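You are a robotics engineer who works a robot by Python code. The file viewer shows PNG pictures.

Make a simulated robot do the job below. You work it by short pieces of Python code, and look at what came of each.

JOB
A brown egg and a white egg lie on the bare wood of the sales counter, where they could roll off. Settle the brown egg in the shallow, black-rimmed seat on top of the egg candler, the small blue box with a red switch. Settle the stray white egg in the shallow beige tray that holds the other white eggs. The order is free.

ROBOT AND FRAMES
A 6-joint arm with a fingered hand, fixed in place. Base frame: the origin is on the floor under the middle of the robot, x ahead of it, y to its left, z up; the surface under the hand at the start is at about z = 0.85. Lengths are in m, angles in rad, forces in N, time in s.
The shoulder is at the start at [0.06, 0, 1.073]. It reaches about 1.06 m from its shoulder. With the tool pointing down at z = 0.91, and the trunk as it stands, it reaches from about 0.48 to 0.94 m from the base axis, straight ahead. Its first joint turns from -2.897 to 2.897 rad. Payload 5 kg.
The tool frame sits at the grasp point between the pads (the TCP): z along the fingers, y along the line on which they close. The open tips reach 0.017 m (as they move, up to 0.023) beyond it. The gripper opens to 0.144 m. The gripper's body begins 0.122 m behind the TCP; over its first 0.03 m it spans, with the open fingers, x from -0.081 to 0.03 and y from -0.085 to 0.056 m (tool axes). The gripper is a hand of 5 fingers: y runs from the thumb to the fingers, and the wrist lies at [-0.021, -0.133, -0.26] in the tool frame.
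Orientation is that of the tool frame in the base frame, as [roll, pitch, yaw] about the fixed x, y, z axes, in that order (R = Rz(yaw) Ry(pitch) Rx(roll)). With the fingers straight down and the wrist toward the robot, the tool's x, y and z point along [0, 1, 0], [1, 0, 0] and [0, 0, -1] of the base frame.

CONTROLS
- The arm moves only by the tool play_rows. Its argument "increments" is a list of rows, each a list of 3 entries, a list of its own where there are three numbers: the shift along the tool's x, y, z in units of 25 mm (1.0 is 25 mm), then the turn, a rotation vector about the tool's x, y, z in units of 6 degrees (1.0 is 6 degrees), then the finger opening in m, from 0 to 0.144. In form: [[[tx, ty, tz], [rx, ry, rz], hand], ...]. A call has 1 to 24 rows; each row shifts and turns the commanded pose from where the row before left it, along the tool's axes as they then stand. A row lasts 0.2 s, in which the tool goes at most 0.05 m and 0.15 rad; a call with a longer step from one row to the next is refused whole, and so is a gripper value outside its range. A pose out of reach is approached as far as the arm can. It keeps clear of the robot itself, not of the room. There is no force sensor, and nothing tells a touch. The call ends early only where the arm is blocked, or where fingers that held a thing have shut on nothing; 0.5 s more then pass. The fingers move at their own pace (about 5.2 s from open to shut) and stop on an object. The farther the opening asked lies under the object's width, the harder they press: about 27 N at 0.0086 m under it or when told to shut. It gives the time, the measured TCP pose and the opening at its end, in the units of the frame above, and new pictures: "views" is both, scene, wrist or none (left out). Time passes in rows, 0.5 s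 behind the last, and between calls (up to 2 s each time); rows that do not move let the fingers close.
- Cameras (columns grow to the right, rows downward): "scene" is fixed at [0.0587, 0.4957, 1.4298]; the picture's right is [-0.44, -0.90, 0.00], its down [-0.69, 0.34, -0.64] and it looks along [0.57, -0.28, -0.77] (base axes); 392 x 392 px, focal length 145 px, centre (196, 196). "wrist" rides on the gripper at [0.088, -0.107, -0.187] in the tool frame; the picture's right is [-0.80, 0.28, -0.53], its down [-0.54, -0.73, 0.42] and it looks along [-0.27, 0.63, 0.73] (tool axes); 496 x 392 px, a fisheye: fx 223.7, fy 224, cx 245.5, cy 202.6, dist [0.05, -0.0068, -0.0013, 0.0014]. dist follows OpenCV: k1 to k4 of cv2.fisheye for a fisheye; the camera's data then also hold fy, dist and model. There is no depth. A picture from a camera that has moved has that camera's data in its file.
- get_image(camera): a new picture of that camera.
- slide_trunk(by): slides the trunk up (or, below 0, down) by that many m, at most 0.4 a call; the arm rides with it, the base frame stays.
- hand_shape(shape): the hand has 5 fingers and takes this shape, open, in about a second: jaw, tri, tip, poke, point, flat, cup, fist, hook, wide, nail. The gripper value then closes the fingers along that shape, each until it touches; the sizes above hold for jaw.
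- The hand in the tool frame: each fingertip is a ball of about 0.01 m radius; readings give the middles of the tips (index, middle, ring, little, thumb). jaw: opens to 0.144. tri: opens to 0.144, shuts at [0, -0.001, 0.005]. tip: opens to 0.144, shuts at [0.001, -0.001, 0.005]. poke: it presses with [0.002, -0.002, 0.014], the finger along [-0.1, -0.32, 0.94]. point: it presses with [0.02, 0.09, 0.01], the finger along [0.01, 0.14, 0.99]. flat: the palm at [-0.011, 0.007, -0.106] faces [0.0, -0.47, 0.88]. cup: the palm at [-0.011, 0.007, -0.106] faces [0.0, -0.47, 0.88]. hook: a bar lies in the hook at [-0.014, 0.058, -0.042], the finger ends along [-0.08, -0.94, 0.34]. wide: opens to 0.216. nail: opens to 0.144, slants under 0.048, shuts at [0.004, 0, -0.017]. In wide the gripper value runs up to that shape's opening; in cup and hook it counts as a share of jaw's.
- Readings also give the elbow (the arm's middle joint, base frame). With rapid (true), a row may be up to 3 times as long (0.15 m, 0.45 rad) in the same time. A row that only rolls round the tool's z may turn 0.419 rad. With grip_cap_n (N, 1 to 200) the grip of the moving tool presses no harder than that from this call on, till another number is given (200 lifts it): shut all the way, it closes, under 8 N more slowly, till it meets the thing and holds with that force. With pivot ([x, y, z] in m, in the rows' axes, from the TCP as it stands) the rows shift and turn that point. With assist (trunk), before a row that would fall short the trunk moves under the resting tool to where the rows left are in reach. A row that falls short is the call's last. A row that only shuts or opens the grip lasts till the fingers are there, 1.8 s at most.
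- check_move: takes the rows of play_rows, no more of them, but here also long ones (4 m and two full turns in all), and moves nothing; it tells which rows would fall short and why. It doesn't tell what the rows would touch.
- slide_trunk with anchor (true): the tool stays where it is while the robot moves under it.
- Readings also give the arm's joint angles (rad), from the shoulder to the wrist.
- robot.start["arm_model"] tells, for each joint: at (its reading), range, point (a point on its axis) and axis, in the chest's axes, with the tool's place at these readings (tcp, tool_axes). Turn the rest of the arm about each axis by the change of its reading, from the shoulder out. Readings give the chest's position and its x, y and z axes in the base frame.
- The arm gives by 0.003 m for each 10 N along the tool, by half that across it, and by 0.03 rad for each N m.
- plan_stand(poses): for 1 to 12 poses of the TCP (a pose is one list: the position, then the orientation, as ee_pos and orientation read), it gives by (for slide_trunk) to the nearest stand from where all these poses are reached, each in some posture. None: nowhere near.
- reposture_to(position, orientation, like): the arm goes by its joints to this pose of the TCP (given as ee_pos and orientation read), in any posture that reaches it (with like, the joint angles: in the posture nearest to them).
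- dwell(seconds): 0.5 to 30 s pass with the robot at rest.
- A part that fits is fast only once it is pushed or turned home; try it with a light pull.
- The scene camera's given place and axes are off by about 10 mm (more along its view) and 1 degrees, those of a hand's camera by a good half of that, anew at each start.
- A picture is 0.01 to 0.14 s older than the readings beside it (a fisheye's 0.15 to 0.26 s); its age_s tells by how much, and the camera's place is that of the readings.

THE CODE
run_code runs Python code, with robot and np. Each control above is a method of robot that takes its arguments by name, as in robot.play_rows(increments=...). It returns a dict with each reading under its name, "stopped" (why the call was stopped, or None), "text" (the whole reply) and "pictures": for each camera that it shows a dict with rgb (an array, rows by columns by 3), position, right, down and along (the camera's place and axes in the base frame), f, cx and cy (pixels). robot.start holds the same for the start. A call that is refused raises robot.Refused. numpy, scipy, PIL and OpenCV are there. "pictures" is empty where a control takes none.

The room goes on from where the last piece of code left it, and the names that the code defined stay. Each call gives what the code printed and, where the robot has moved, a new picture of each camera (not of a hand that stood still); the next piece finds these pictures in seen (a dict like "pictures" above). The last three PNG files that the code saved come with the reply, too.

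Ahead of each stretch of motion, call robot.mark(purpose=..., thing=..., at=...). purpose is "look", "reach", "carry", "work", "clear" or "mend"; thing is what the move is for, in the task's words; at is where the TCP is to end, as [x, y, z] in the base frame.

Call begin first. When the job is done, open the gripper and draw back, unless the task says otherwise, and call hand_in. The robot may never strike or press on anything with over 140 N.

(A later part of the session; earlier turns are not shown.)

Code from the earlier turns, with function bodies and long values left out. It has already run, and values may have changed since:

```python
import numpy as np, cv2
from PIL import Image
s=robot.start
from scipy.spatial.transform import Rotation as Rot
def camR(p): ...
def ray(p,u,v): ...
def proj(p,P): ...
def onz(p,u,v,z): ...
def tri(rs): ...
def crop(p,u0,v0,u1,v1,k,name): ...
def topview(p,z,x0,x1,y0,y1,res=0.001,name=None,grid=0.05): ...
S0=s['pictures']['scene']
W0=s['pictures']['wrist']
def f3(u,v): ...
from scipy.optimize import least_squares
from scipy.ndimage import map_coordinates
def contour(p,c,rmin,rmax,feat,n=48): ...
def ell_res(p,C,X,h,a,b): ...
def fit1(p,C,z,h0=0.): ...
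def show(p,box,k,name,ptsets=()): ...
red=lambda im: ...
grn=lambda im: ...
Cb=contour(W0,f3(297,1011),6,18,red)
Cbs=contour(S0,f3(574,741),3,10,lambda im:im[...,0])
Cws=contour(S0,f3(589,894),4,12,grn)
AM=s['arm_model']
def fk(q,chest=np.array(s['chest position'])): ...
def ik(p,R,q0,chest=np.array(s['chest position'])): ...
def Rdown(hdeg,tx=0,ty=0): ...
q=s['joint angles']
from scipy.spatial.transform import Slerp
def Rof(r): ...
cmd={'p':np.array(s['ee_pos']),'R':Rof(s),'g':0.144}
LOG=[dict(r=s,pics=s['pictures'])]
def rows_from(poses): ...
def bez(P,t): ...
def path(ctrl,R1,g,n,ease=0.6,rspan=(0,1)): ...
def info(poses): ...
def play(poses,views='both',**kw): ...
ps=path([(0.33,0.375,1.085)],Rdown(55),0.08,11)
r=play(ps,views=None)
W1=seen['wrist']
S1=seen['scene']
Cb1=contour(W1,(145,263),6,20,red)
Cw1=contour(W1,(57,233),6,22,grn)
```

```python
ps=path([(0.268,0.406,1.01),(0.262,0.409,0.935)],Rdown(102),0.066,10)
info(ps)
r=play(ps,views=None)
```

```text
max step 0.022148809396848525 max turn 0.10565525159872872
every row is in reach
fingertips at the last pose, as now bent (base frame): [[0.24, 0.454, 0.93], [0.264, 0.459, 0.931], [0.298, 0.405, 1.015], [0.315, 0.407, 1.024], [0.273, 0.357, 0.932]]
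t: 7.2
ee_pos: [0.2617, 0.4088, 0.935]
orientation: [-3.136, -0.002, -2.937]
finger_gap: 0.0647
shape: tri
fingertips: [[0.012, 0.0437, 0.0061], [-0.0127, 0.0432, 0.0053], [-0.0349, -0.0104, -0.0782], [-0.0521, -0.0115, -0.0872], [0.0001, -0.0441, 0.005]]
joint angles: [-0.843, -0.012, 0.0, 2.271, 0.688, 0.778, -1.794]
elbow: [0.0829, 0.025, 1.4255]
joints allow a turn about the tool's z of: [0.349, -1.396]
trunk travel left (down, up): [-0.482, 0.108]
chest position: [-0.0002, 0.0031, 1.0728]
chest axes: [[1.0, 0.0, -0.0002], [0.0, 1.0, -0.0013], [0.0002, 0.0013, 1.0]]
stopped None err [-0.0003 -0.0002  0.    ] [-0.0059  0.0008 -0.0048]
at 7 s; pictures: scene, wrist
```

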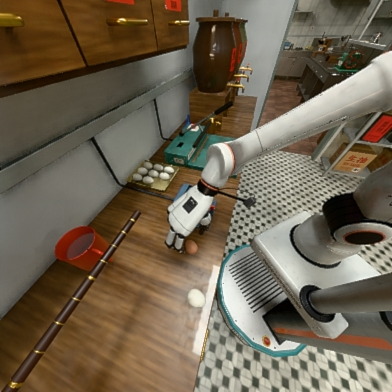

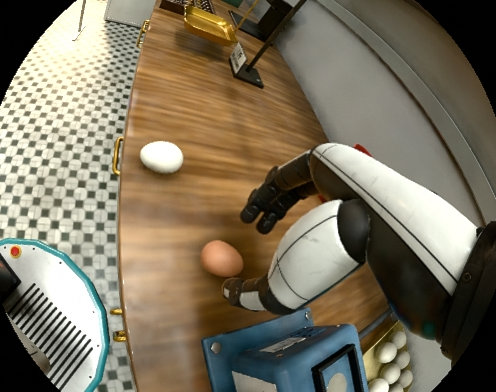

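```python
W2=seen['wrist'];S2=seen['scene'];LOG[-1]['pics']=dict(seen)
Cb2=contour(W2,(221,259),10,27,lambda im:im[...,0]-im[...,1]); print(fit1(W2,Cb2,0.872))
Cw2=contour(W2,(161,157),10,27,lambda im:im[...,2]); print(fit1(W2,Cw2,0.872,0.5))
print(tri([ray(W0,*Cb.mean(0)),ray(W1,*Cb1.mean(0)),ray(W2,*Cb2.mean(0))]))
print(tri([ray(W2,*Cw2.mean(0)),ray(W1,*Cw1.mean(0))]))
def tips(r): return np.array(r['ee_pos'])+np.array(r['fingertips'])@Rof(r).T
def ball(p,X,rad,n=30):
    d=X-p['position'];d/=np.linalg.norm(d);a=np.cross(d,[1,0,0]);a/=np.linalg.norm(a);b=np.cross(d,a);t=np.linspace(0,2*np.pi,n)
    return proj(p,X+rad*(np.outer(np.cos(t),a)+np.outer(np.sin(t),b)))
T=tips(r)
show(W2,(130,130,300,320),7,'a.png',[(Cb2,(0,255,0)),(Cw2,(0,0,255))]+[(ball(W2,T[i],0.01),(255,255,0)) for i in (0,1,4)])
show(W2,(195,295,420,392),7,'b.png')
show(S2,(155,205,225,265),14,'c.png',[(ball(S2,T[i],0.01),(255,255,0)) for i in (0,1,4)])
for L in LOG:
    p=L['pics']['wrist'];R=Rof(L['r']);print(R.T@(p['position']-L['r']['ee_pos']),Rot.from_matrix(R.T@camR(p)).as_rotvec())
```

```text
(array([0.2623, 0.4131, 0.2722, 0.0286, 0.0212]), np.float64(15.594699088206609), np.float64(0.7185158148108111))
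(array([0.112 , 0.4668, 0.7233, 0.0305, 0.0216]), np.float64(41.4403131914942), np.float64(0.5332120107690309))
(array([0.2614, 0.4087, 0.8791]), [np.float64(0.0003444627358187805), np.float64(0.0015005192333536544), np.float64(0.0013146996717581052)])
(array([0.1131, 0.4623, 0.877 ]), [np.float64(0.0003098462532900295), np.float64(0.0003098462532900095)])
[ 0.0877 -0.1062 -0.1868] [-0.6131  0.7992  2.4827]
[ 0.0865 -0.1088 -0.1865] [-0.6118  0.802   2.4805]
[ 0.0865 -0.1094 -0.1853] [-0.6123  0.8045  2.4806]
at 7 s; pictures: a.png, b.png, c.png
```

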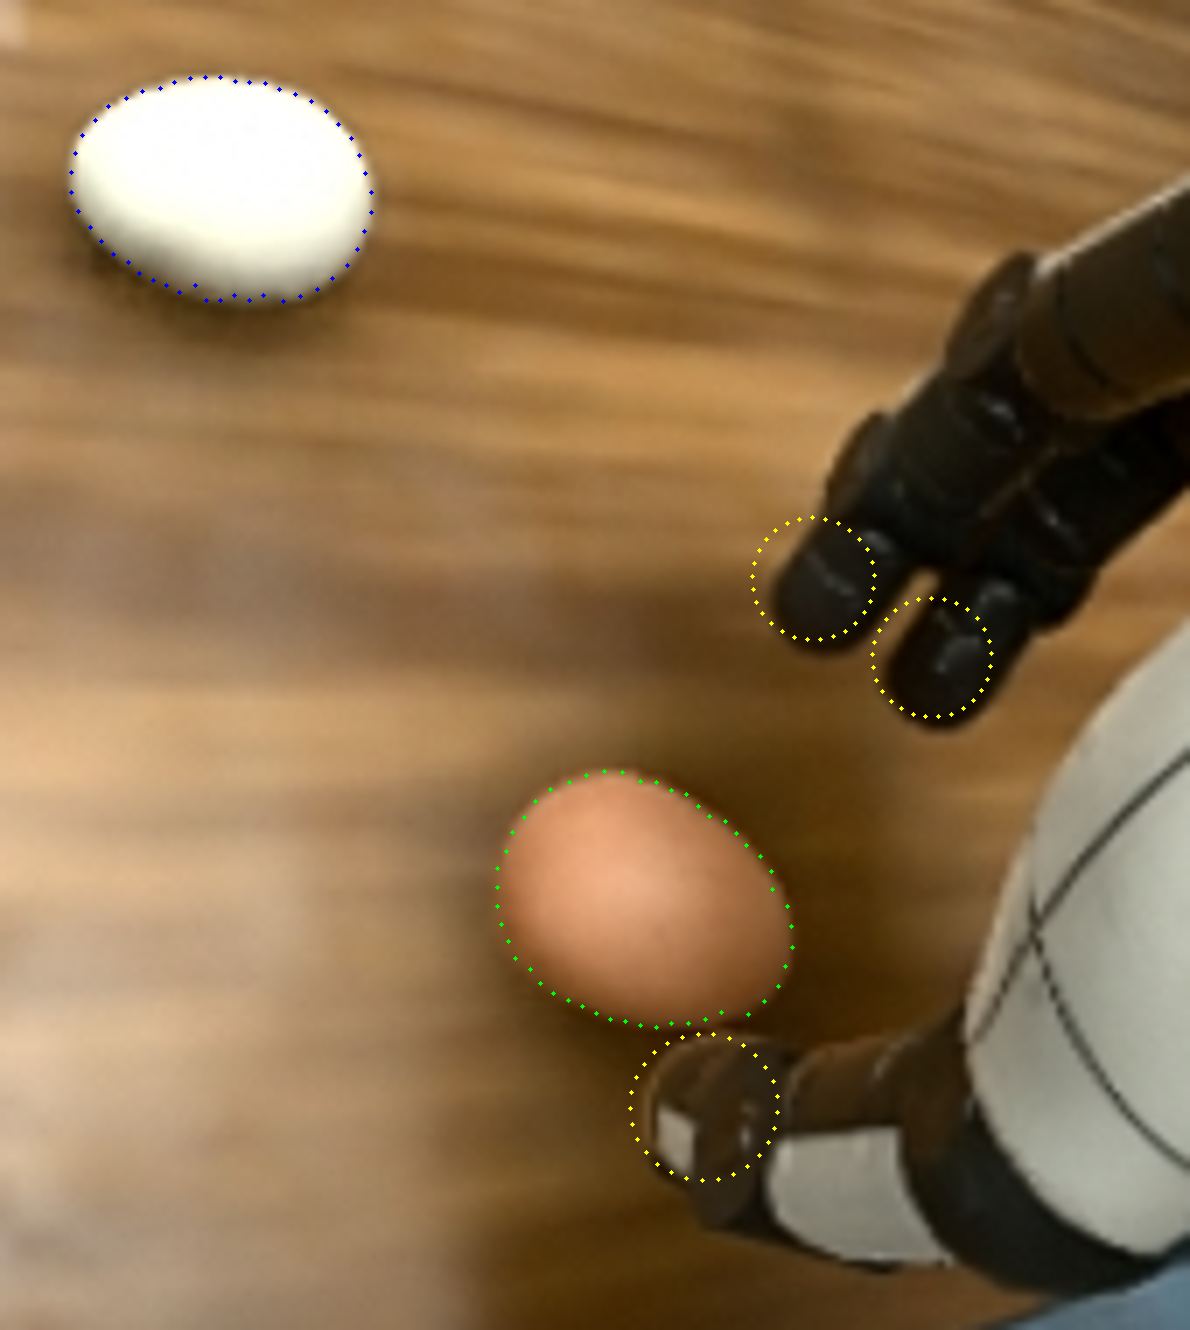

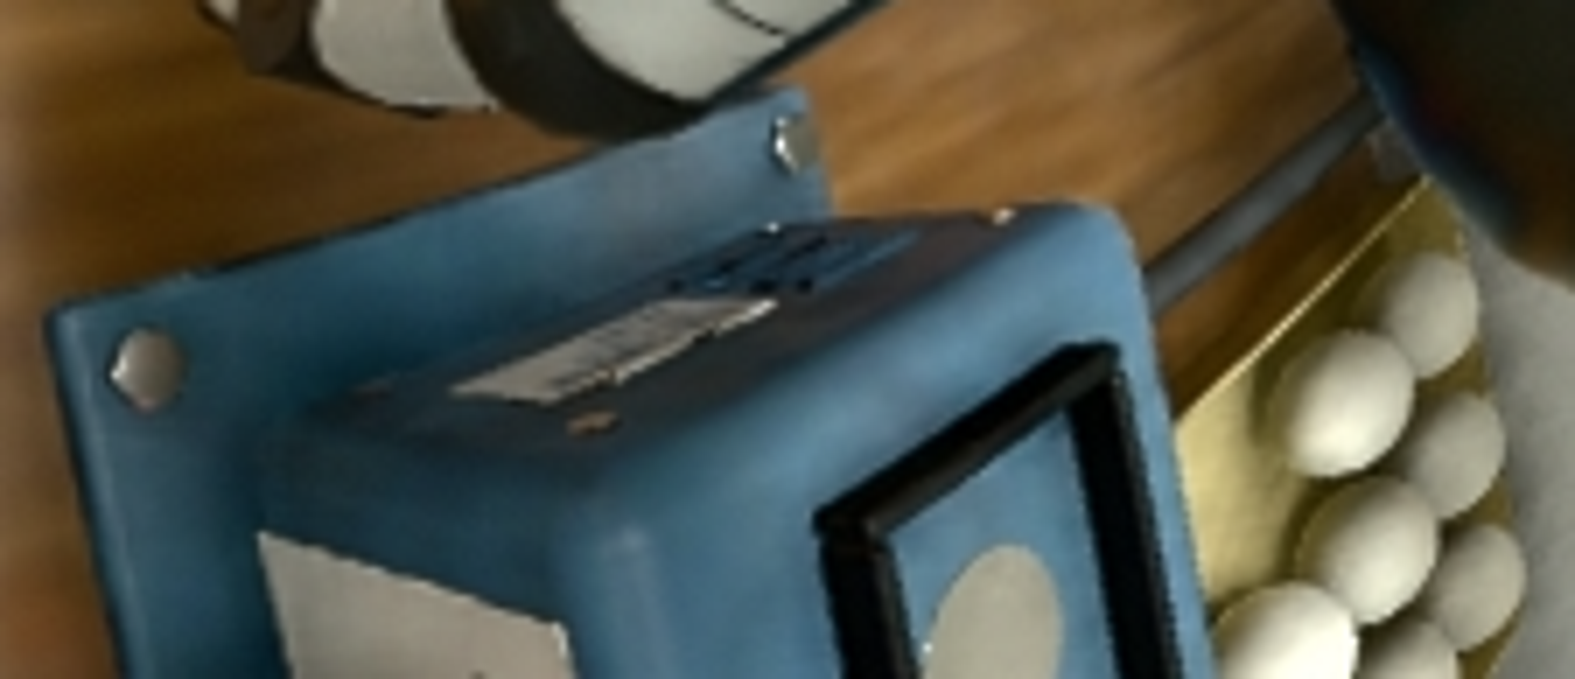

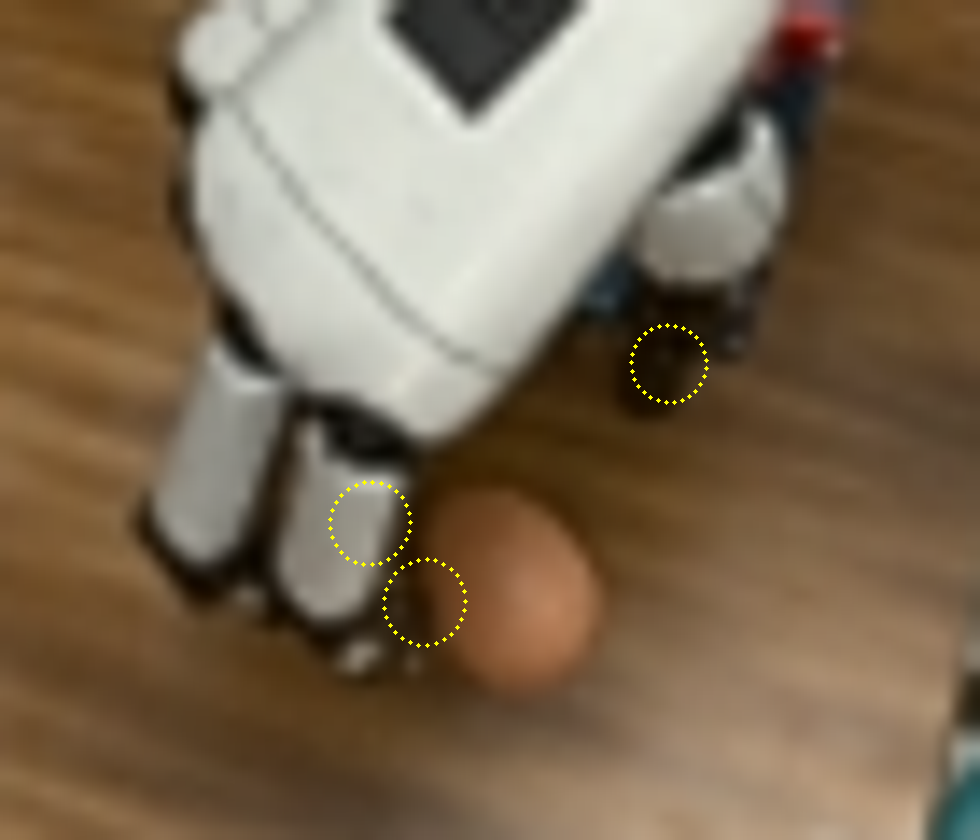

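```python
def cc(u0,v0,k): return lambda x,y:(u0+(x+.5)/k-.5,v0+(y+.5)/k-.5)
c0=cc(70,235,7);c1=cc(165,230,8);c2=cc(195,295,7);c0t=cc(140,130,10);cs=cc(160,175,16);c2a=cc(130,130,7)
OBS={'sA':{0:c0(408,197),1:c1(473,138),2:c2(797,143),'S':cs(178,652)},
'sB':{0:c0(567,692),1:c1(139,661),2:c2(147,368),'S':cs(740,830)},
'sC':{0:c0(961,547),1:c1(619,969)},
'lens':{0:c0(770,347),2:c2(992,638),'S':cs(528,322)},
'seatBL':{0:c0(612,275),1:c1(712,280),2:c2(1095,368),'S':cs(372,385)},
'seatFL':{0:c0(683,493),2:c2(850,527),'S':cs(592,445)},
'seatBR':{0:c0(866,203),'S':cs(472,180)},
'seatFR':{0:c0(940,405),'S':cs(682,238)},
'ebl':{0:c0t(246,227),2:c2(1425,314),'S':f3(412,531)},
'eml':{0:c0t(299,436),2:c2(1343,403),'S':f3(445,540)},
'ebm':{0:c0t(420,224),2:c2(1452,455),'S':f3(428,513)},
'emm':{0:c0t(481,423),2:c2(1373,550),'S':f3(460,520)},
'efm':{0:c0t(549,636),'S':f3(493,528)},
'efr':{0:c0t(721,616),'S':f3(507,510)},
'rod':{1:(193,24),'S':f3(414,637)}}
EG={'b':{0:Cb,1:Cb1,2:Cb2,'S':Cbs},'w':{1:Cw1,2:Cw2,'S':Cws}}
TIPO=[(2,0,c2a(825,598)),(2,1,c2a(941,675)),(2,4,c2a(716,1107))]
WV={0:W0,1:W1,2:W2}; RV={i:LOG[i]['r'] for i in range(3)}
def mod(p,dp,dr):
    R=camR(p); R2=R@Rot.from_rotvec(dr).as_matrix(); q=dict(p); q['position']=p['position']+R@dp; q['right'],q['down'],q['along']=R2.T; return q
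def BA():
    ks=list(OBS); vs=list(WV)
    X0=[tri([ray(S0 if v=='S' else WV[v],*uv) for v,uv in OBS[k].items()])[0] for k in ks]
    x0=np.r_[np.zeros(12+6*len(vs)),[.262,.41,.875,.23,.0285,.0212],[.112,.465,.875,.7,.03,.0216],np.ravel(X0)]
    n0=12+6*len(vs)
    def cams(x):
        C={v:mod(WV[v],x[0:3]+x[12+6*i:15+6*i],x[3:6]+x[15+6*i:18+6*i]) for i,v in enumerate(vs)}; C['S']=mod(S0,x[6:9],x[9:12]); return C
    def f(x):
        C=cams(x); r=[x[0:3]/.004,x[3:6]/.007,x[6:9]/.01,x[9:12]/.014]
        for i in range(len(vs)): r+=[x[12+6*i:15+6*i]/.0006,x[15+6*i:18+6*i]/.0015]
        for j,e in enumerate('bw'):
            q=x[n0+6*j:n0+6*j+6]
            for v,Cn in EG[e].items():
                rr=ell_res(C[v],Cn[::3],q[:3],*q[3:])
                if v=='S': rr=rr-rr.mean()
                r.append(rr/(.002 if v=='S' else .001))
        for j,k in enumerate(ks):
            X=x[n0+12+3*j:n0+15+3*j]
            for v,uv in OBS[k].items(): r.append((proj(C[v],X)-uv)/.45)
        for v,i,uv in TIPO: r.append((proj(C[v],tips(RV[v])[i])-uv)/1.2)
        return np.concatenate(r)
    o=least_squares(f,x0,loss='soft_l1',f_scale=1.5,x_scale=0.003); x=o.x; sd=np.sqrt(np.diag(np.linalg.inv(o.jac.T@o.jac)))
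    print('rms',o.fun.std(),'wrist',x[:6],sd[:6],'scene',x[6:12])
    print('brown',x[n0:n0+6],sd[n0:n0+6]);print('white',x[n0+6:n0+12],sd[n0+6:n0+12])
    P={k:x[n0+12+3*j:n0+15+3*j] for j,k in enumerate(ks)}
    for j,k in enumerate(ks): print(k,P[k],sd[n0+12+3*j:n0+15+3*j])
    return x,cams(x),P,x[n0:n0+6],x[n0+6:n0+12]
XB,CAM,PT,EB,EW=BA()
```

```text
rms 0.5446558207603217 wrist [-0.0018 -0.0012 -0.0061  0.0074  0.0008  0.0013] [0.0014 0.0015 0.002  0.0045 0.0042 0.005 ] scene [ 0.0057 -0.0014  0.0043  0.007  -0.001   0.0001]
brown [0.2596 0.4131 0.8722 0.217  0.0284 0.0214] [0.0009 0.0016 0.003  0.0388 0.0005 0.0003]
white [0.1056 0.4677 0.8719 0.6973 0.0308 0.0224] [0.0014 0.0023 0.0028 0.0418 0.0005 0.0003]
sA [0.4308 0.4341 0.8671] [0.002  0.0018 0.0038]
sB [0.3163 0.3183 0.8646] [0.0013 0.0011 0.004 ]
sC [0.4142 0.2182 0.8732] [0.0023 0.0019 0.0057]
lens [0.424  0.3274 0.9611] [0.0016 0.0013 0.0027]
seatBL [0.4194 0.3738 0.969 ] [0.0015 0.0012 0.0026]
seatFL [0.3772 0.3313 0.9655] [0.0014 0.0011 0.0025]
seatBR [0.4743 0.3193 0.9669] [0.003  0.0021 0.0063]
seatFR [0.4323 0.2748 0.9634] [0.0024 0.0024 0.0063]
ebl [0.741  0.5192 0.8832] [0.0061 0.0036 0.0057]
eml [0.6938 0.47   0.8789] [0.0051 0.0029 0.0053]
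ebm [0.7804 0.4797 0.8835] [0.0066 0.0035 0.0059]
emm [0.7324 0.4307 0.8808] [0.0055 0.0029 0.0054]
efm [0.6801 0.3821 0.885 ] [0.0087 0.0027 0.0109]
efr [0.7225 0.3419 0.8811] [0.0107 0.0033 0.0124]
rod [0.2343 0.5184 1.2129] [0.002  0.0035 0.0021]
at 7 s; pictures: none, as the robot has not moved
```

```python
G1=np.array([0.258,0.4125,0.8765])
robot.mark(purpose='reach',thing='brown egg',at=G1.tolist())
ps=path([(G1[0],G1[1],0.91),G1],Rdown(102.5),0.058,5,ease=0.9)
ps+=[(G1,Rdown(102.5),0.058),(G1,Rdown(102.5),0.0)]
info(ps)
r=play(ps,views=None,grip_cap_n=6)
```

```text
max step 0.01682341001343086 max turn 0.00249931148885588
every row is in reach
fingertips at the last pose, as now bent (base frame): [[0.237, 0.451, 0.871], [0.261, 0.456, 0.871], [0.294, 0.409, 0.955], [0.311, 0.411, 0.965], [0.267, 0.368, 0.872]]
t: 10.3
ee_pos: [0.2574, 0.4105, 0.8775]
orientation: [3.141, -0.002, -2.927]
finger_gap: 0.0362
shape: tri
fingertips: [[0.0119, 0.0269, 0.0056], [-0.0118, 0.0281, 0.0056], [-0.0354, -0.0095, -0.0848], [-0.0508, -0.0106, -0.0939], [0.0008, -0.0296, 0.004]]
joint angles: [-0.853, 0.105, 0.0, 2.316, 0.909, 0.674, -1.998]
elbow: [0.1109, 0.0594, 1.4197]
joints allow a turn about the tool's z of: [0.524, -1.396]
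trunk travel left (down, up): [-0.482, 0.108]
chest position: [-0.0002, 0.0031, 1.0728]
chest axes: [[1.0, 0.0, -0.0002], [0.0, 1.0, -0.0013], [0.0002, 0.0013, 1.0]]
stopped None err [-0.0006 -0.002   0.001 ] [ 0.0001  0.0021 -0.0036]
at 10 s; pictures: scene, wrist
```

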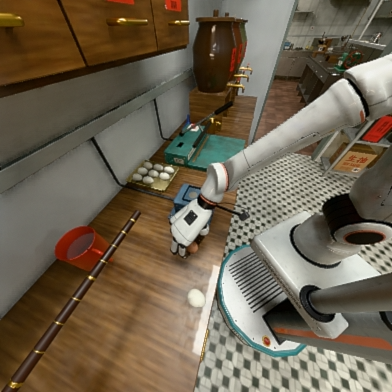

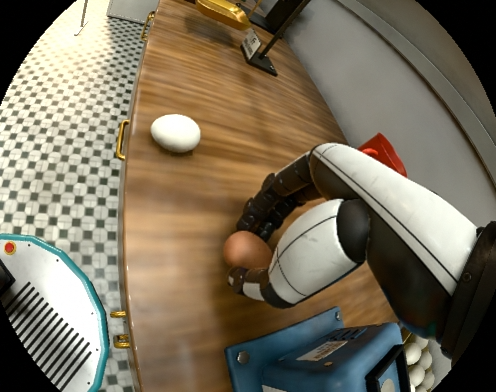

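```python
LOG[-1]['pics']=dict(seen); W3=seen['wrist']; r3=r
def wc(p): return mod(p,XB[:3],XB[3:6])
def sc(p): return mod(p,XB[6:9],XB[9:12])
def ell_outline(p,X,h,a,b,n=50):
    ax=np.array([np.cos(h),np.sin(h),0]); M=np.eye(3)/b+(1/a-1/b)*np.outer(ax,ax); o=M@(p['position']-X); D=np.linalg.norm(o); d=o/D
    e1=np.cross(d,[1,0,0]);e1/=np.linalg.norm(e1);e2=np.cross(d,e1);t=np.linspace(0,2*np.pi,n)
    P=d/D+np.sqrt(1-1/D**2)*(np.outer(np.cos(t),e1)+np.outer(np.sin(t),e2)); return proj(p,X+P@np.linalg.inv(M))
T=tips(r)
show(W3,(205,195,300,310),10,'a.png',[(ell_outline(wc(W3),EB[:3],*EB[3:]),(0,255,0))]+[(ball(wc(W3),T[i],0.009),(255,255,0)) for i in (0,1,4)])
show(W3,(140,100,215,165),10,'b.png',[(ell_outline(wc(W3),EW[:3],*EW[3:]),(0,0,255))])
show(W3,(215,295,440,392),7,'c.png',[(proj(wc(W3),PT[k]),(255,0,0)) for k in PT])
```

```text
at 10 s; pictures: a.png, b.png, c.png
```

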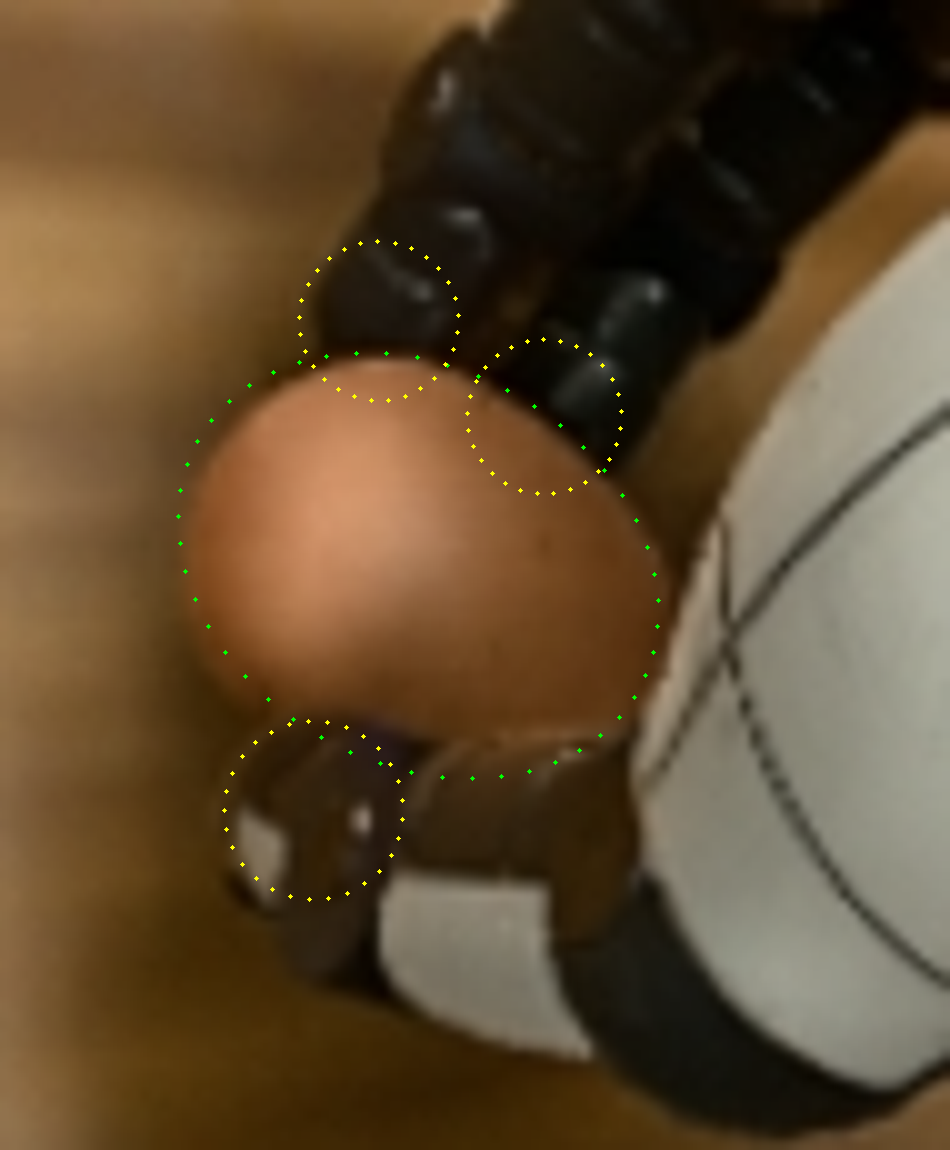

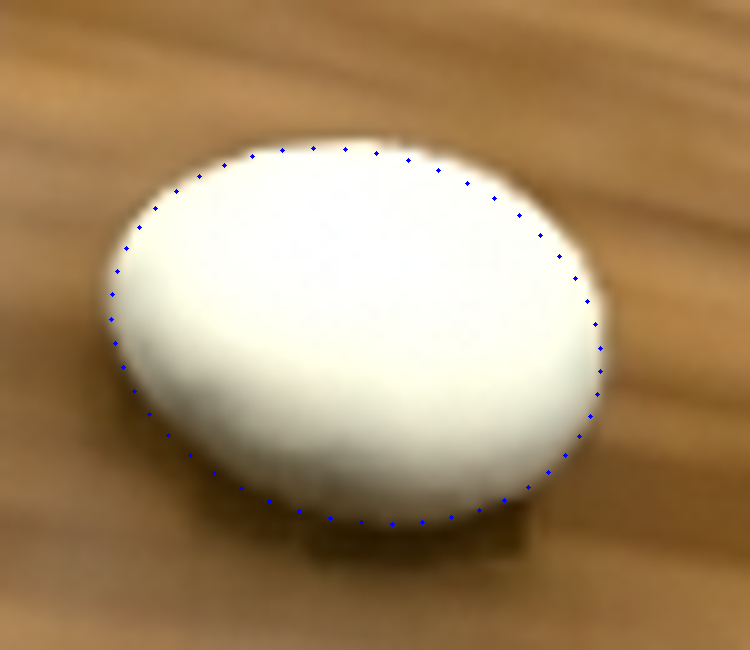

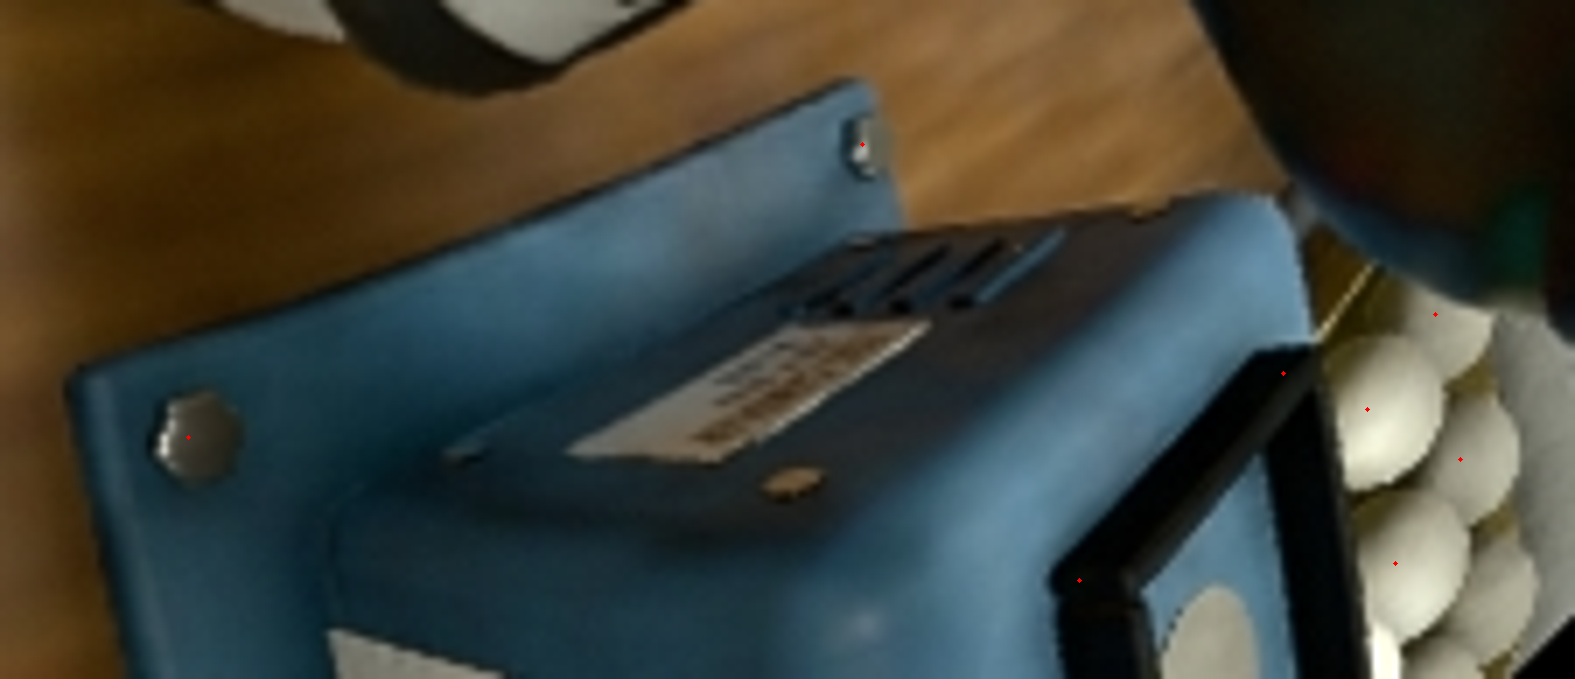

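```python
c3=cc(215,295,7)
WV[3]=W3;RV[3]=r3
OBS['sA'][3]=c3(868,146);OBS['sB'][3]=c3(197,438)
OBS['oFL']={2:c2(812,518),3:c3(1050,578),0:c0(672,507)}
OBS['oBL']={2:c2(1068,342),3:c3(1258,350),0:c0(595,268),1:c1(700,258)}
OBS['lab']={1:c1(316,549),2:c2(448,391),3:c3(565,455)}
OBS['lab2']={1:c1(481,345),2:c2(780,301),3:c3(932,322)}
OBS['lab3']={1:c1(286,697),2:c2(258,532),3:c3(329,630)}
OBS['lab4']={1:c1(440,693),2:c2(563,624)}
Cw3=contour(W3,(175,133),12,30,lambda im:im[...,2]); EG['w'][3]=Cw3
XB,CAM,PT,EB,EW=BA()
def rimlines(c,h,a,b,z):
    u=np.array([np.cos(h),np.sin(h),0]);v=np.array([-u[1],u[0],0]);c=np.array([c[0],c[1],z]);t=np.linspace(-1,1,15)[:,None]
    return np.concatenate([c+a*u+t*b*v,c-a*u+t*b*v,c+b*v+t*a*u,c-b*v+t*a*u])
topview(CAM[0],0.965,0.33,0.52,0.23,0.42,res=0.0002,name='a.png',grid=0.01)
c=PT['lens'];h=np.radians(-44.5)
for nm,v,box in (('b.png',2,(300,330,380,392)),('c.png',3,(350,330,430,392))):
    show(WV[v],box,14,nm,[(proj(CAM[v],rimlines(c,h,.041,.033,c[2])),(255,0,0)),(proj(CAM[v],rimlines(c,h,.041,.033,c[2]+.007)),(0,255,0)),(proj(CAM[v],rimlines(c,h,.037,.029,c[2]+.007)),(255,255,0))])
```

```text
rms 0.6874806566746097 wrist [-0.0023 -0.0009 -0.0055  0.0067  0.0012 -0.0007] [0.0012 0.0013 0.0019 0.0043 0.0039 0.0047] scene [ 0.0065 -0.0006  0.007   0.0087 -0.0014 -0.0013]
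brown [0.2594 0.412  0.8741 0.2178 0.0282 0.0212] [0.0009 0.0014 0.0027 0.0389 0.0004 0.0003]
white [0.1067 0.4659 0.8741 0.7014 0.0306 0.022 ] [0.0012 0.002  0.0023 0.0363 0.0005 0.0003]
sA [0.4297 0.433  0.8688] [0.0017 0.0016 0.0032]
sB [0.3155 0.3181 0.8673] [0.0012 0.001  0.0032]
sC [0.4134 0.2182 0.8747] [0.0022 0.0018 0.0054]
lens [0.4232 0.3272 0.9622] [0.0015 0.0012 0.0025]
seatBL [0.4184 0.3733 0.9701] [0.0014 0.0012 0.0024]
seatFL [0.3765 0.3311 0.9665] [0.0013 0.001  0.0023]
seatBR [0.4733 0.3191 0.9677] [0.0028 0.002  0.0062]
seatFR [0.4316 0.2747 0.9644] [0.0023 0.0024 0.0062]
ebl [0.737  0.5178 0.8859] [0.0053 0.0033 0.0051]
eml [0.6904 0.469  0.8815] [0.0044 0.0028 0.0047]
ebm [0.7761 0.4786 0.8863] [0.0058 0.0033 0.0053]
emm [0.7288 0.4299 0.8834] [0.0048 0.0028 0.0049]
efm [0.6772 0.3817 0.8871] [0.0083 0.0026 0.0105]
efr [0.7193 0.3418 0.8835] [0.0103 0.0032 0.012 ]
rod [0.2338 0.5169 1.2121] [0.0019 0.0034 0.002 ]
oFL [0.3725 0.3308 0.963 ] [0.0012 0.001  0.0023]
oBL [0.4198 0.3786 0.9633] [0.0015 0.0012 0.0024]
lab [0.3494 0.3356 0.9001] [0.0016 0.0011 0.003 ]
lab2 [0.3857 0.3722 0.9267] [0.0017 0.0013 0.0027]
lab3 [0.3464 0.3029 0.8729] [0.0019 0.001  0.0036]
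lab4 [0.3463 0.3037 0.9528] [0.0018 0.001  0.0029]
at 10 s; pictures: a.png, b.png, c.png
```

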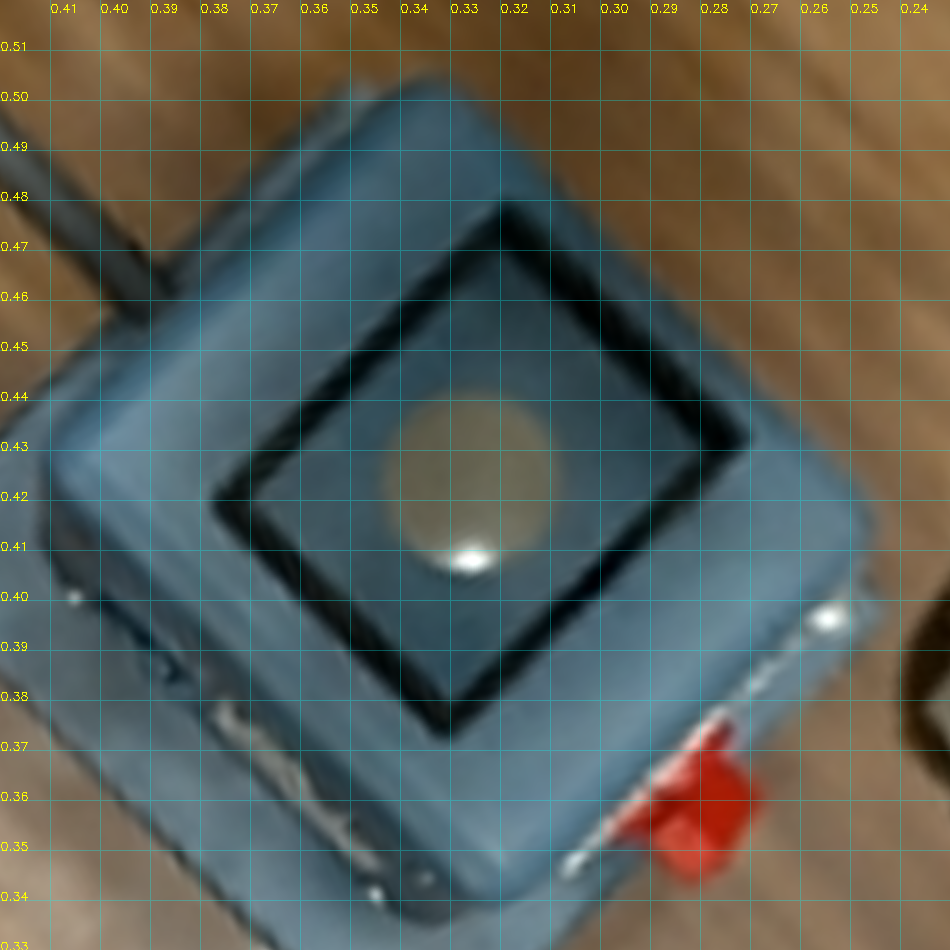

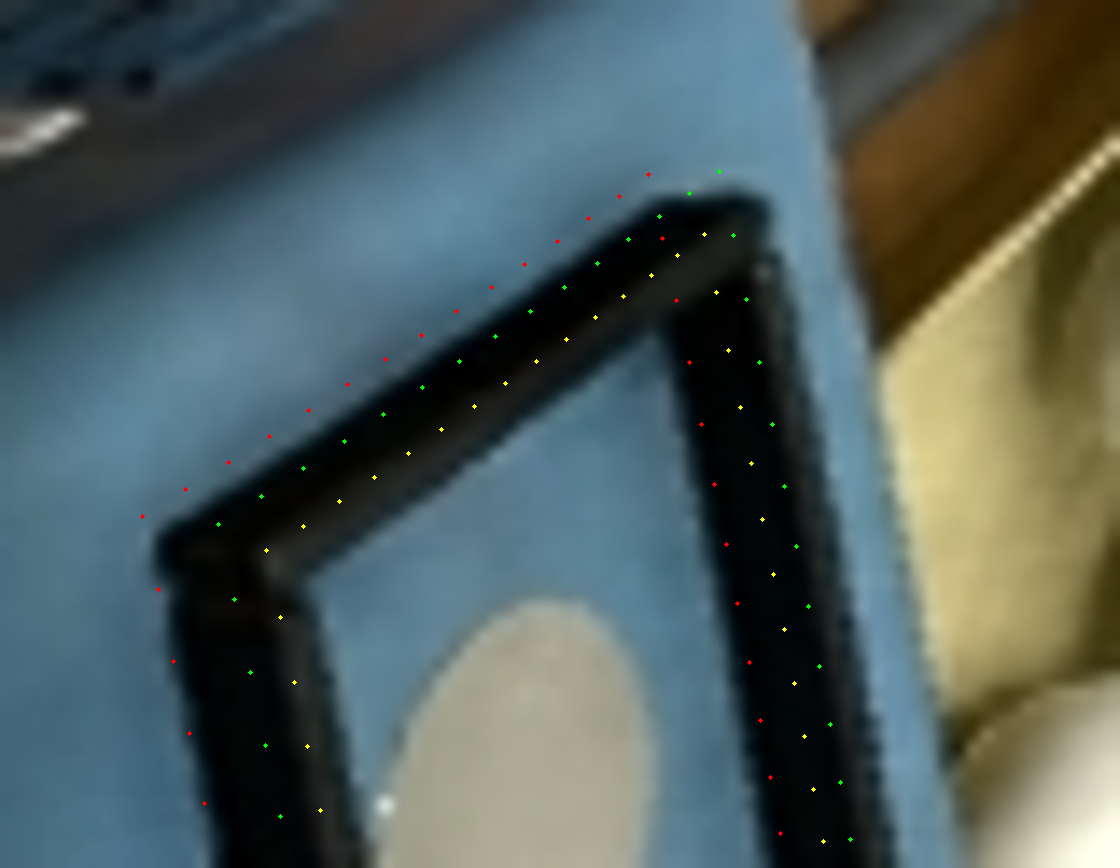

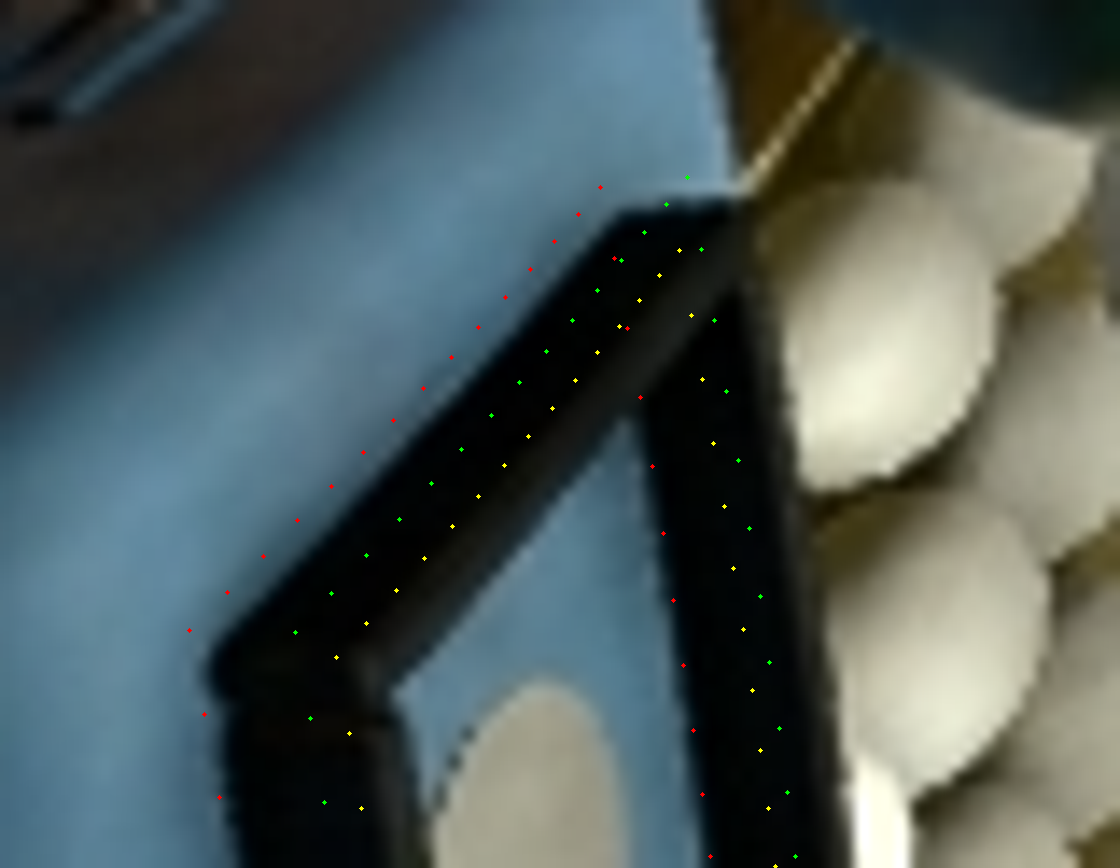

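```python
P1=np.array([0.4234,0.3276,0.9875])
robot.mark(purpose='carry',thing='brown egg',at=P1.tolist())
ps=path([(0.258,0.4125,1.04),(0.37,0.355,1.08),(P1[0],P1[1],1.018)],Rdown(45),0.0,15,ease=0.85,rspan=(0.1,1))
info(ps)
r=play(ps,views=None)
```

```text
max step 0.02875705372985495 max turn 0.10579137291553464
every row is in reach
fingertips at the last pose, as now bent (base frame): [[0.434, 0.354, 1.012], [0.452, 0.337, 1.012], [0.441, 0.294, 1.103], [0.452, 0.282, 1.111], [0.402, 0.305, 1.014]]
t: 13.8
ee_pos: [0.4237, 0.3263, 1.019]
orientation: [-3.139, 0.001, 2.356]
finger_gap: 0.0357
shape: tri
fingertips: [[0.0119, 0.0269, 0.0056], [-0.0126, 0.0271, 0.0046], [-0.0365, -0.0062, -0.0924], [-0.0532, -0.0084, -0.1003], [0.0008, -0.0296, 0.004]]
joint angles: [-0.649, -0.187, 0.0, 2.22, 0.042, 0.55, -0.412]
elbow: [0.0394, -0.0154, 1.4251]
joints allow a turn about the tool's z of: [0.0, 0.0]
trunk travel left (down, up): [-0.482, 0.108]
chest position: [-0.0, 0.0028, 1.0728]
chest axes: [[1.0, 0.0, -0.0004], [0.0, 1.0, -0.001], [0.0004, 0.001, 1.0]]
stopped None err [ 0.0003 -0.0013  0.001 ] [-0.0025  0.0011 -0.0002]
at 14 s; pictures: scene, wrist
```

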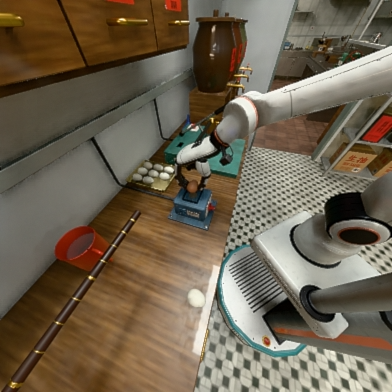

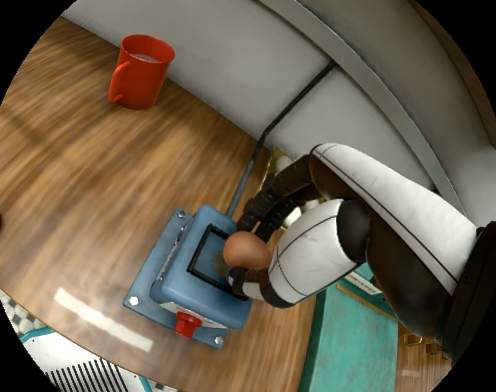

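```python
LOG[-1]['pics']=dict(seen); W4=seen['wrist']; S4=seen['scene']; r4=r
c=np.array([0.425,0.326,0.9625]);h=np.radians(-45);p=wc(W4)
eT=Rof(r3).T@(EB[:3]-np.array(r3['ee_pos'])); E4=np.array(r4['ee_pos'])+Rof(r4)@eT; print(eT,E4)
show(W4,(115,195,285,355),7,'a.png',[(proj(p,rimlines(c,h,.041,.033,c[2])),(255,0,0)),(proj(p,rimlines(c,h,.037,.029,c[2]+.01)),(255,255,0)),(ell_outline(p,E4,h,*EB[4:]),(0,255,0))]+[(proj(p,PT[k]),(255,0,255)) for k in ('sA','sB','sC','lab','lab2','lab3','lab4')])
show(S4,(160,160,225,235),14,'b.png',[(ell_outline(sc(S4),E4,h,*EB[4:]),(0,255,0))])
```

```text
[-0.0023  0.0011  0.0034] [0.4261 0.3254 1.0156]
at 14 s; pictures: a.png, b.png
```

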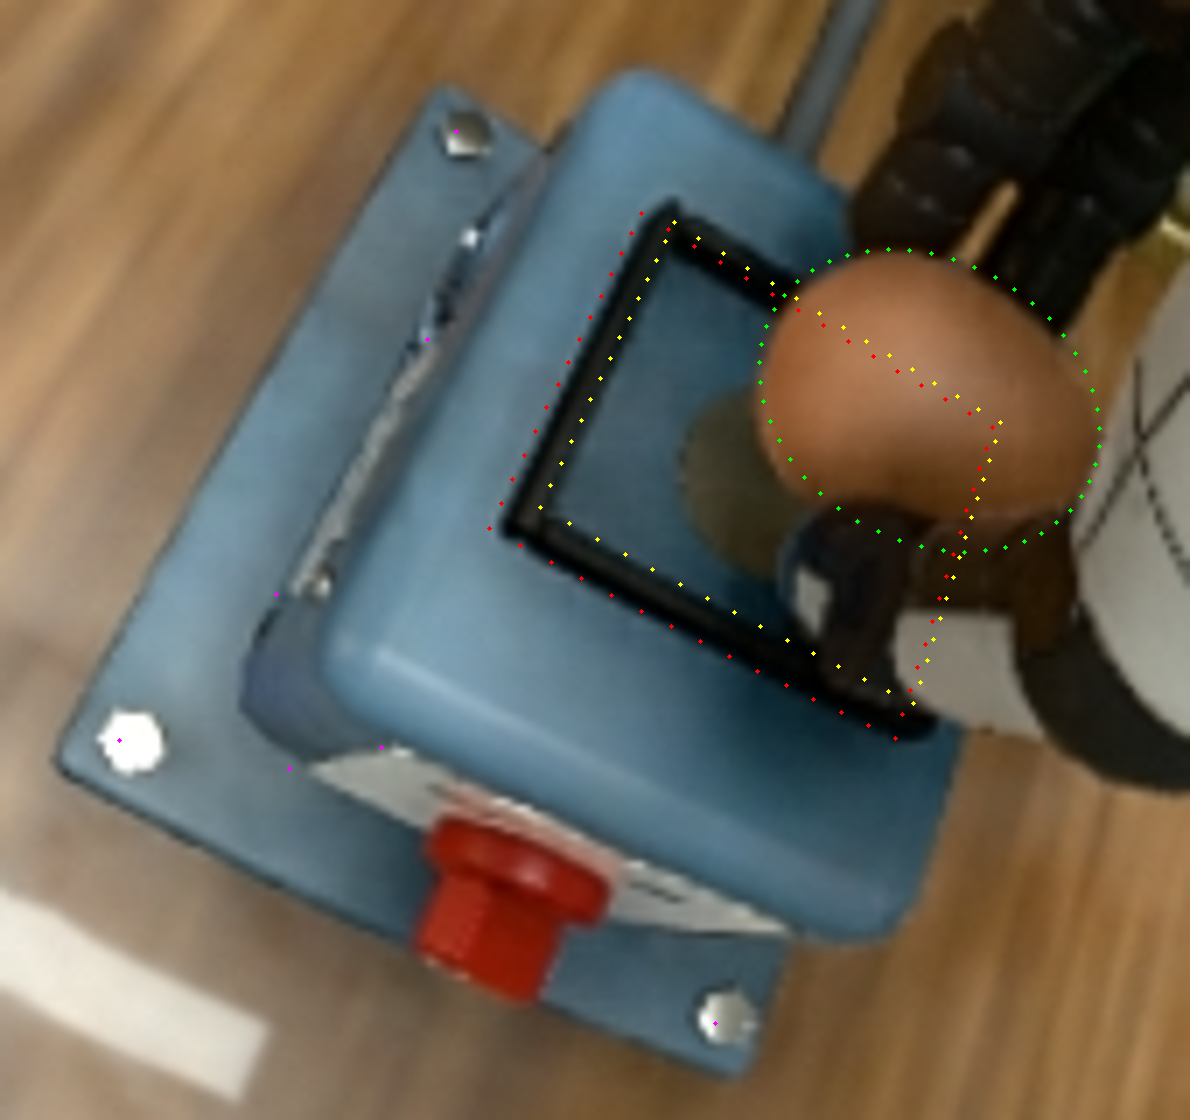

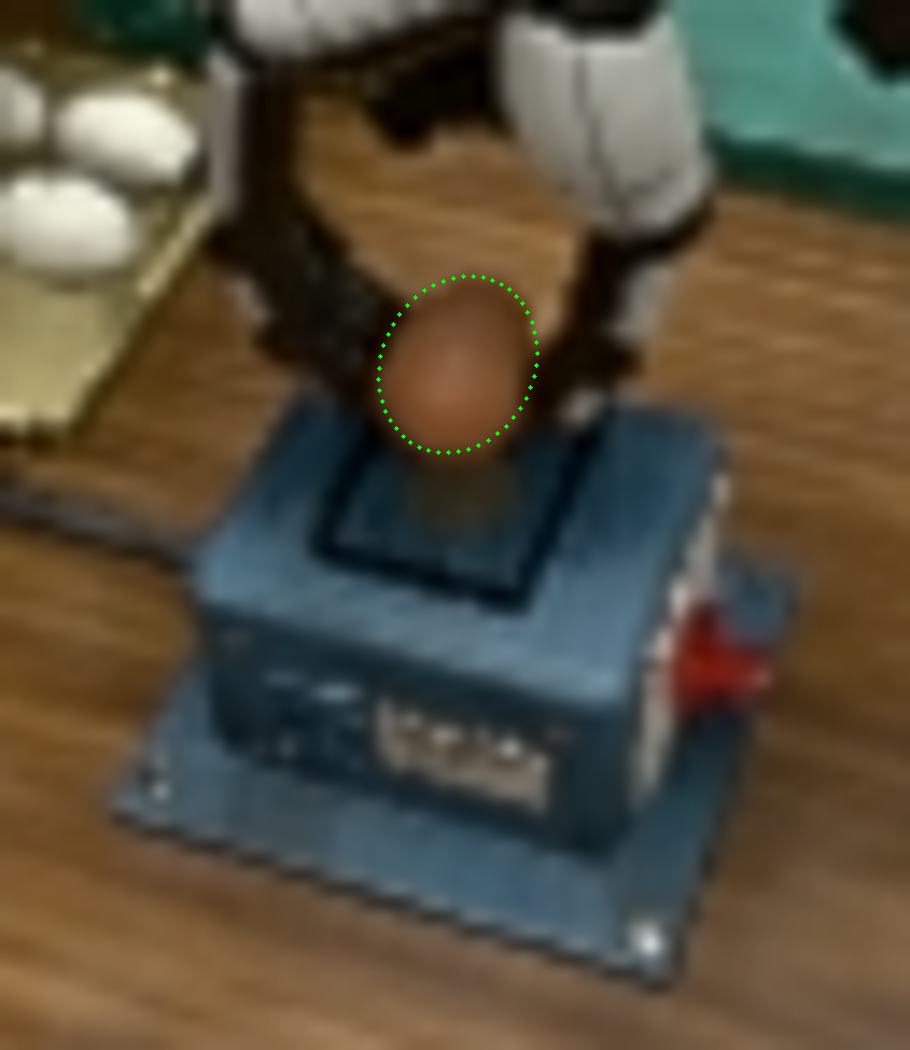

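```python
c4=cc(115,195,7);WV[4]=W4;RV[4]=r4
for k,uv in dict(sA=(467,133),sB=(131,741),sC=(727,1016),lab3=(307,768),lab4=(400,747),oFL=(499,531)).items(): OBS[k][4]=c4(*uv)
OBS['cable']={0:f3(475,177),4:(333,62),'S':f3(279,416)}
XB,CAM,PT,EB,EW=BA()
for i in range(5): print(XB[12+6*i:18+6*i])
```

```text
rms 0.7050172229144368 wrist [-0.0024 -0.0008 -0.0065  0.0084  0.0006 -0.0014] [0.0011 0.0012 0.0018 0.0039 0.0034 0.0044] scene [ 0.0075 -0.0006  0.0042  0.0099 -0.0036 -0.0027]
brown [0.2594 0.4121 0.8737 0.22   0.0283 0.0213] [0.0009 0.0013 0.0026 0.0387 0.0004 0.0003]
white [0.106  0.4658 0.874  0.7032 0.0307 0.0221] [0.0011 0.0019 0.0022 0.0362 0.0004 0.0003]
sA [0.4306 0.4336 0.8682] [0.0016 0.0015 0.003 ]
sB [0.3161 0.318  0.8664] [0.001 0.001 0.003]
sC [0.4145 0.2187 0.8751] [0.0021 0.0017 0.0053]
lens [0.4238 0.3272 0.9622] [0.0014 0.0011 0.0024]
seatBL [0.419  0.3735 0.9701] [0.0013 0.0011 0.0023]
seatFL [0.377  0.3311 0.9665] [0.0012 0.001  0.0023]
seatBR [0.4733 0.3198 0.9694] [0.0028 0.0019 0.0061]
seatFR [0.4318 0.2753 0.9658] [0.0022 0.0023 0.006 ]
ebl [0.7385 0.5192 0.8856] [0.005  0.003  0.0047]
eml [0.6918 0.4701 0.8812] [0.0042 0.0025 0.0044]
ebm [0.7779 0.48   0.8859] [0.0055 0.0029 0.0049]
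emm [0.7305 0.431  0.883 ] [0.0046 0.0025 0.0045]
efm [0.6763 0.3829 0.8899] [0.0081 0.0024 0.0102]
efr [0.7179 0.3433 0.8868] [0.01   0.003  0.0116]
rod [0.2334 0.5174 1.2129] [0.0018 0.0029 0.0019]
oFL [0.3727 0.3307 0.9631] [0.0011 0.0009 0.0022]
oBL [0.4203 0.3787 0.9632] [0.0015 0.0011 0.0023]
lab [0.3501 0.3357 0.8995] [0.0016 0.001  0.003 ]
lab2 [0.3865 0.3724 0.9263] [0.0017 0.0012 0.0027]
lab3 [0.3483 0.3027 0.8704] [0.0013 0.0009 0.0031]
lab4 [0.3479 0.3034 0.9515] [0.0012 0.0009 0.0025]
cable [0.7119 0.6147 1.1448] [0.0048 0.0029 0.0028]
[ 0.      0.0001  0.0001 -0.0001  0.0008 -0.0009]
[ 0.0003 -0.0002 -0.      0.0007  0.0007  0.0001]
[ 0.0005 -0.     -0.0006  0.0002  0.0002 -0.0004]
[-0.0003  0.0001  0.0007 -0.0002 -0.0006 -0.0005]
[-0.0006 -0.     -0.0003 -0.0003 -0.0011  0.0023]
at 14 s; pictures: none, as the robot has not moved
```

```python
P1=np.array([0.4232,0.3275,0.9862])
robot.mark(purpose='carry',thing='brown egg',at=P1.tolist())
p0=cmd['p'].copy()
ps=[(p0+(P1-p0)*t,Rdown(45),0.0) for t in (0.25,0.55,0.78,0.92,1.0)]
r=play(ps,views='both')
W5=r['pictures']['wrist'];S5=r['pictures']['scene'];r5=r
eT=Rof(r3).T@(EB[:3]-np.array(r3['ee_pos'])); E5=np.array(r['ee_pos'])+Rof(r)@eT; print(eT,E5);p=wc(W5)
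show(W5,(185,185,305,315),9,'a.png',[(ell_outline(p,E5,h,*EB[4:]),(0,255,0))])
show(S5,(160,160,225,235),14,'b.png',[(ell_outline(sc(S5),E5,h,*EB[4:]),(0,255,0))])
```

```text
t: 14.9
ee_pos: [0.4232, 0.3261, 0.9891]
orientation: [-3.142, 0.002, 2.358]
finger_gap: 0.0357
shape: tri
fingertips: [[0.0119, 0.0269, 0.0056], [-0.0126, 0.0271, 0.0046], [-0.0365, -0.0062, -0.0924], [-0.0532, -0.0084, -0.1003], [0.0008, -0.0296, 0.004]]
joint angles: [-0.649, -0.152, 0.0, 2.267, 0.099, 0.456, -0.426]
elbow: [0.0506, -0.0094, 1.4308]
joints allow a turn about the tool's z of: [0.0, 0.0]
trunk travel left (down, up): [-0.482, 0.108]
chest position: [-0.0004, 0.0025, 1.073]
chest axes: [[1.0, 0.0, 0.0], [0.0, 1.0, -0.0008], [0.0, 0.0008, 1.0]]
stopped None err [ 0.     -0.0014  0.0029] [-0.0011 -0.0017  0.0018]
[-0.0024  0.0012  0.0038] [0.4257 0.3253 0.9853]
at 15 s; pictures: scene, wrist, a.png, b.png
```

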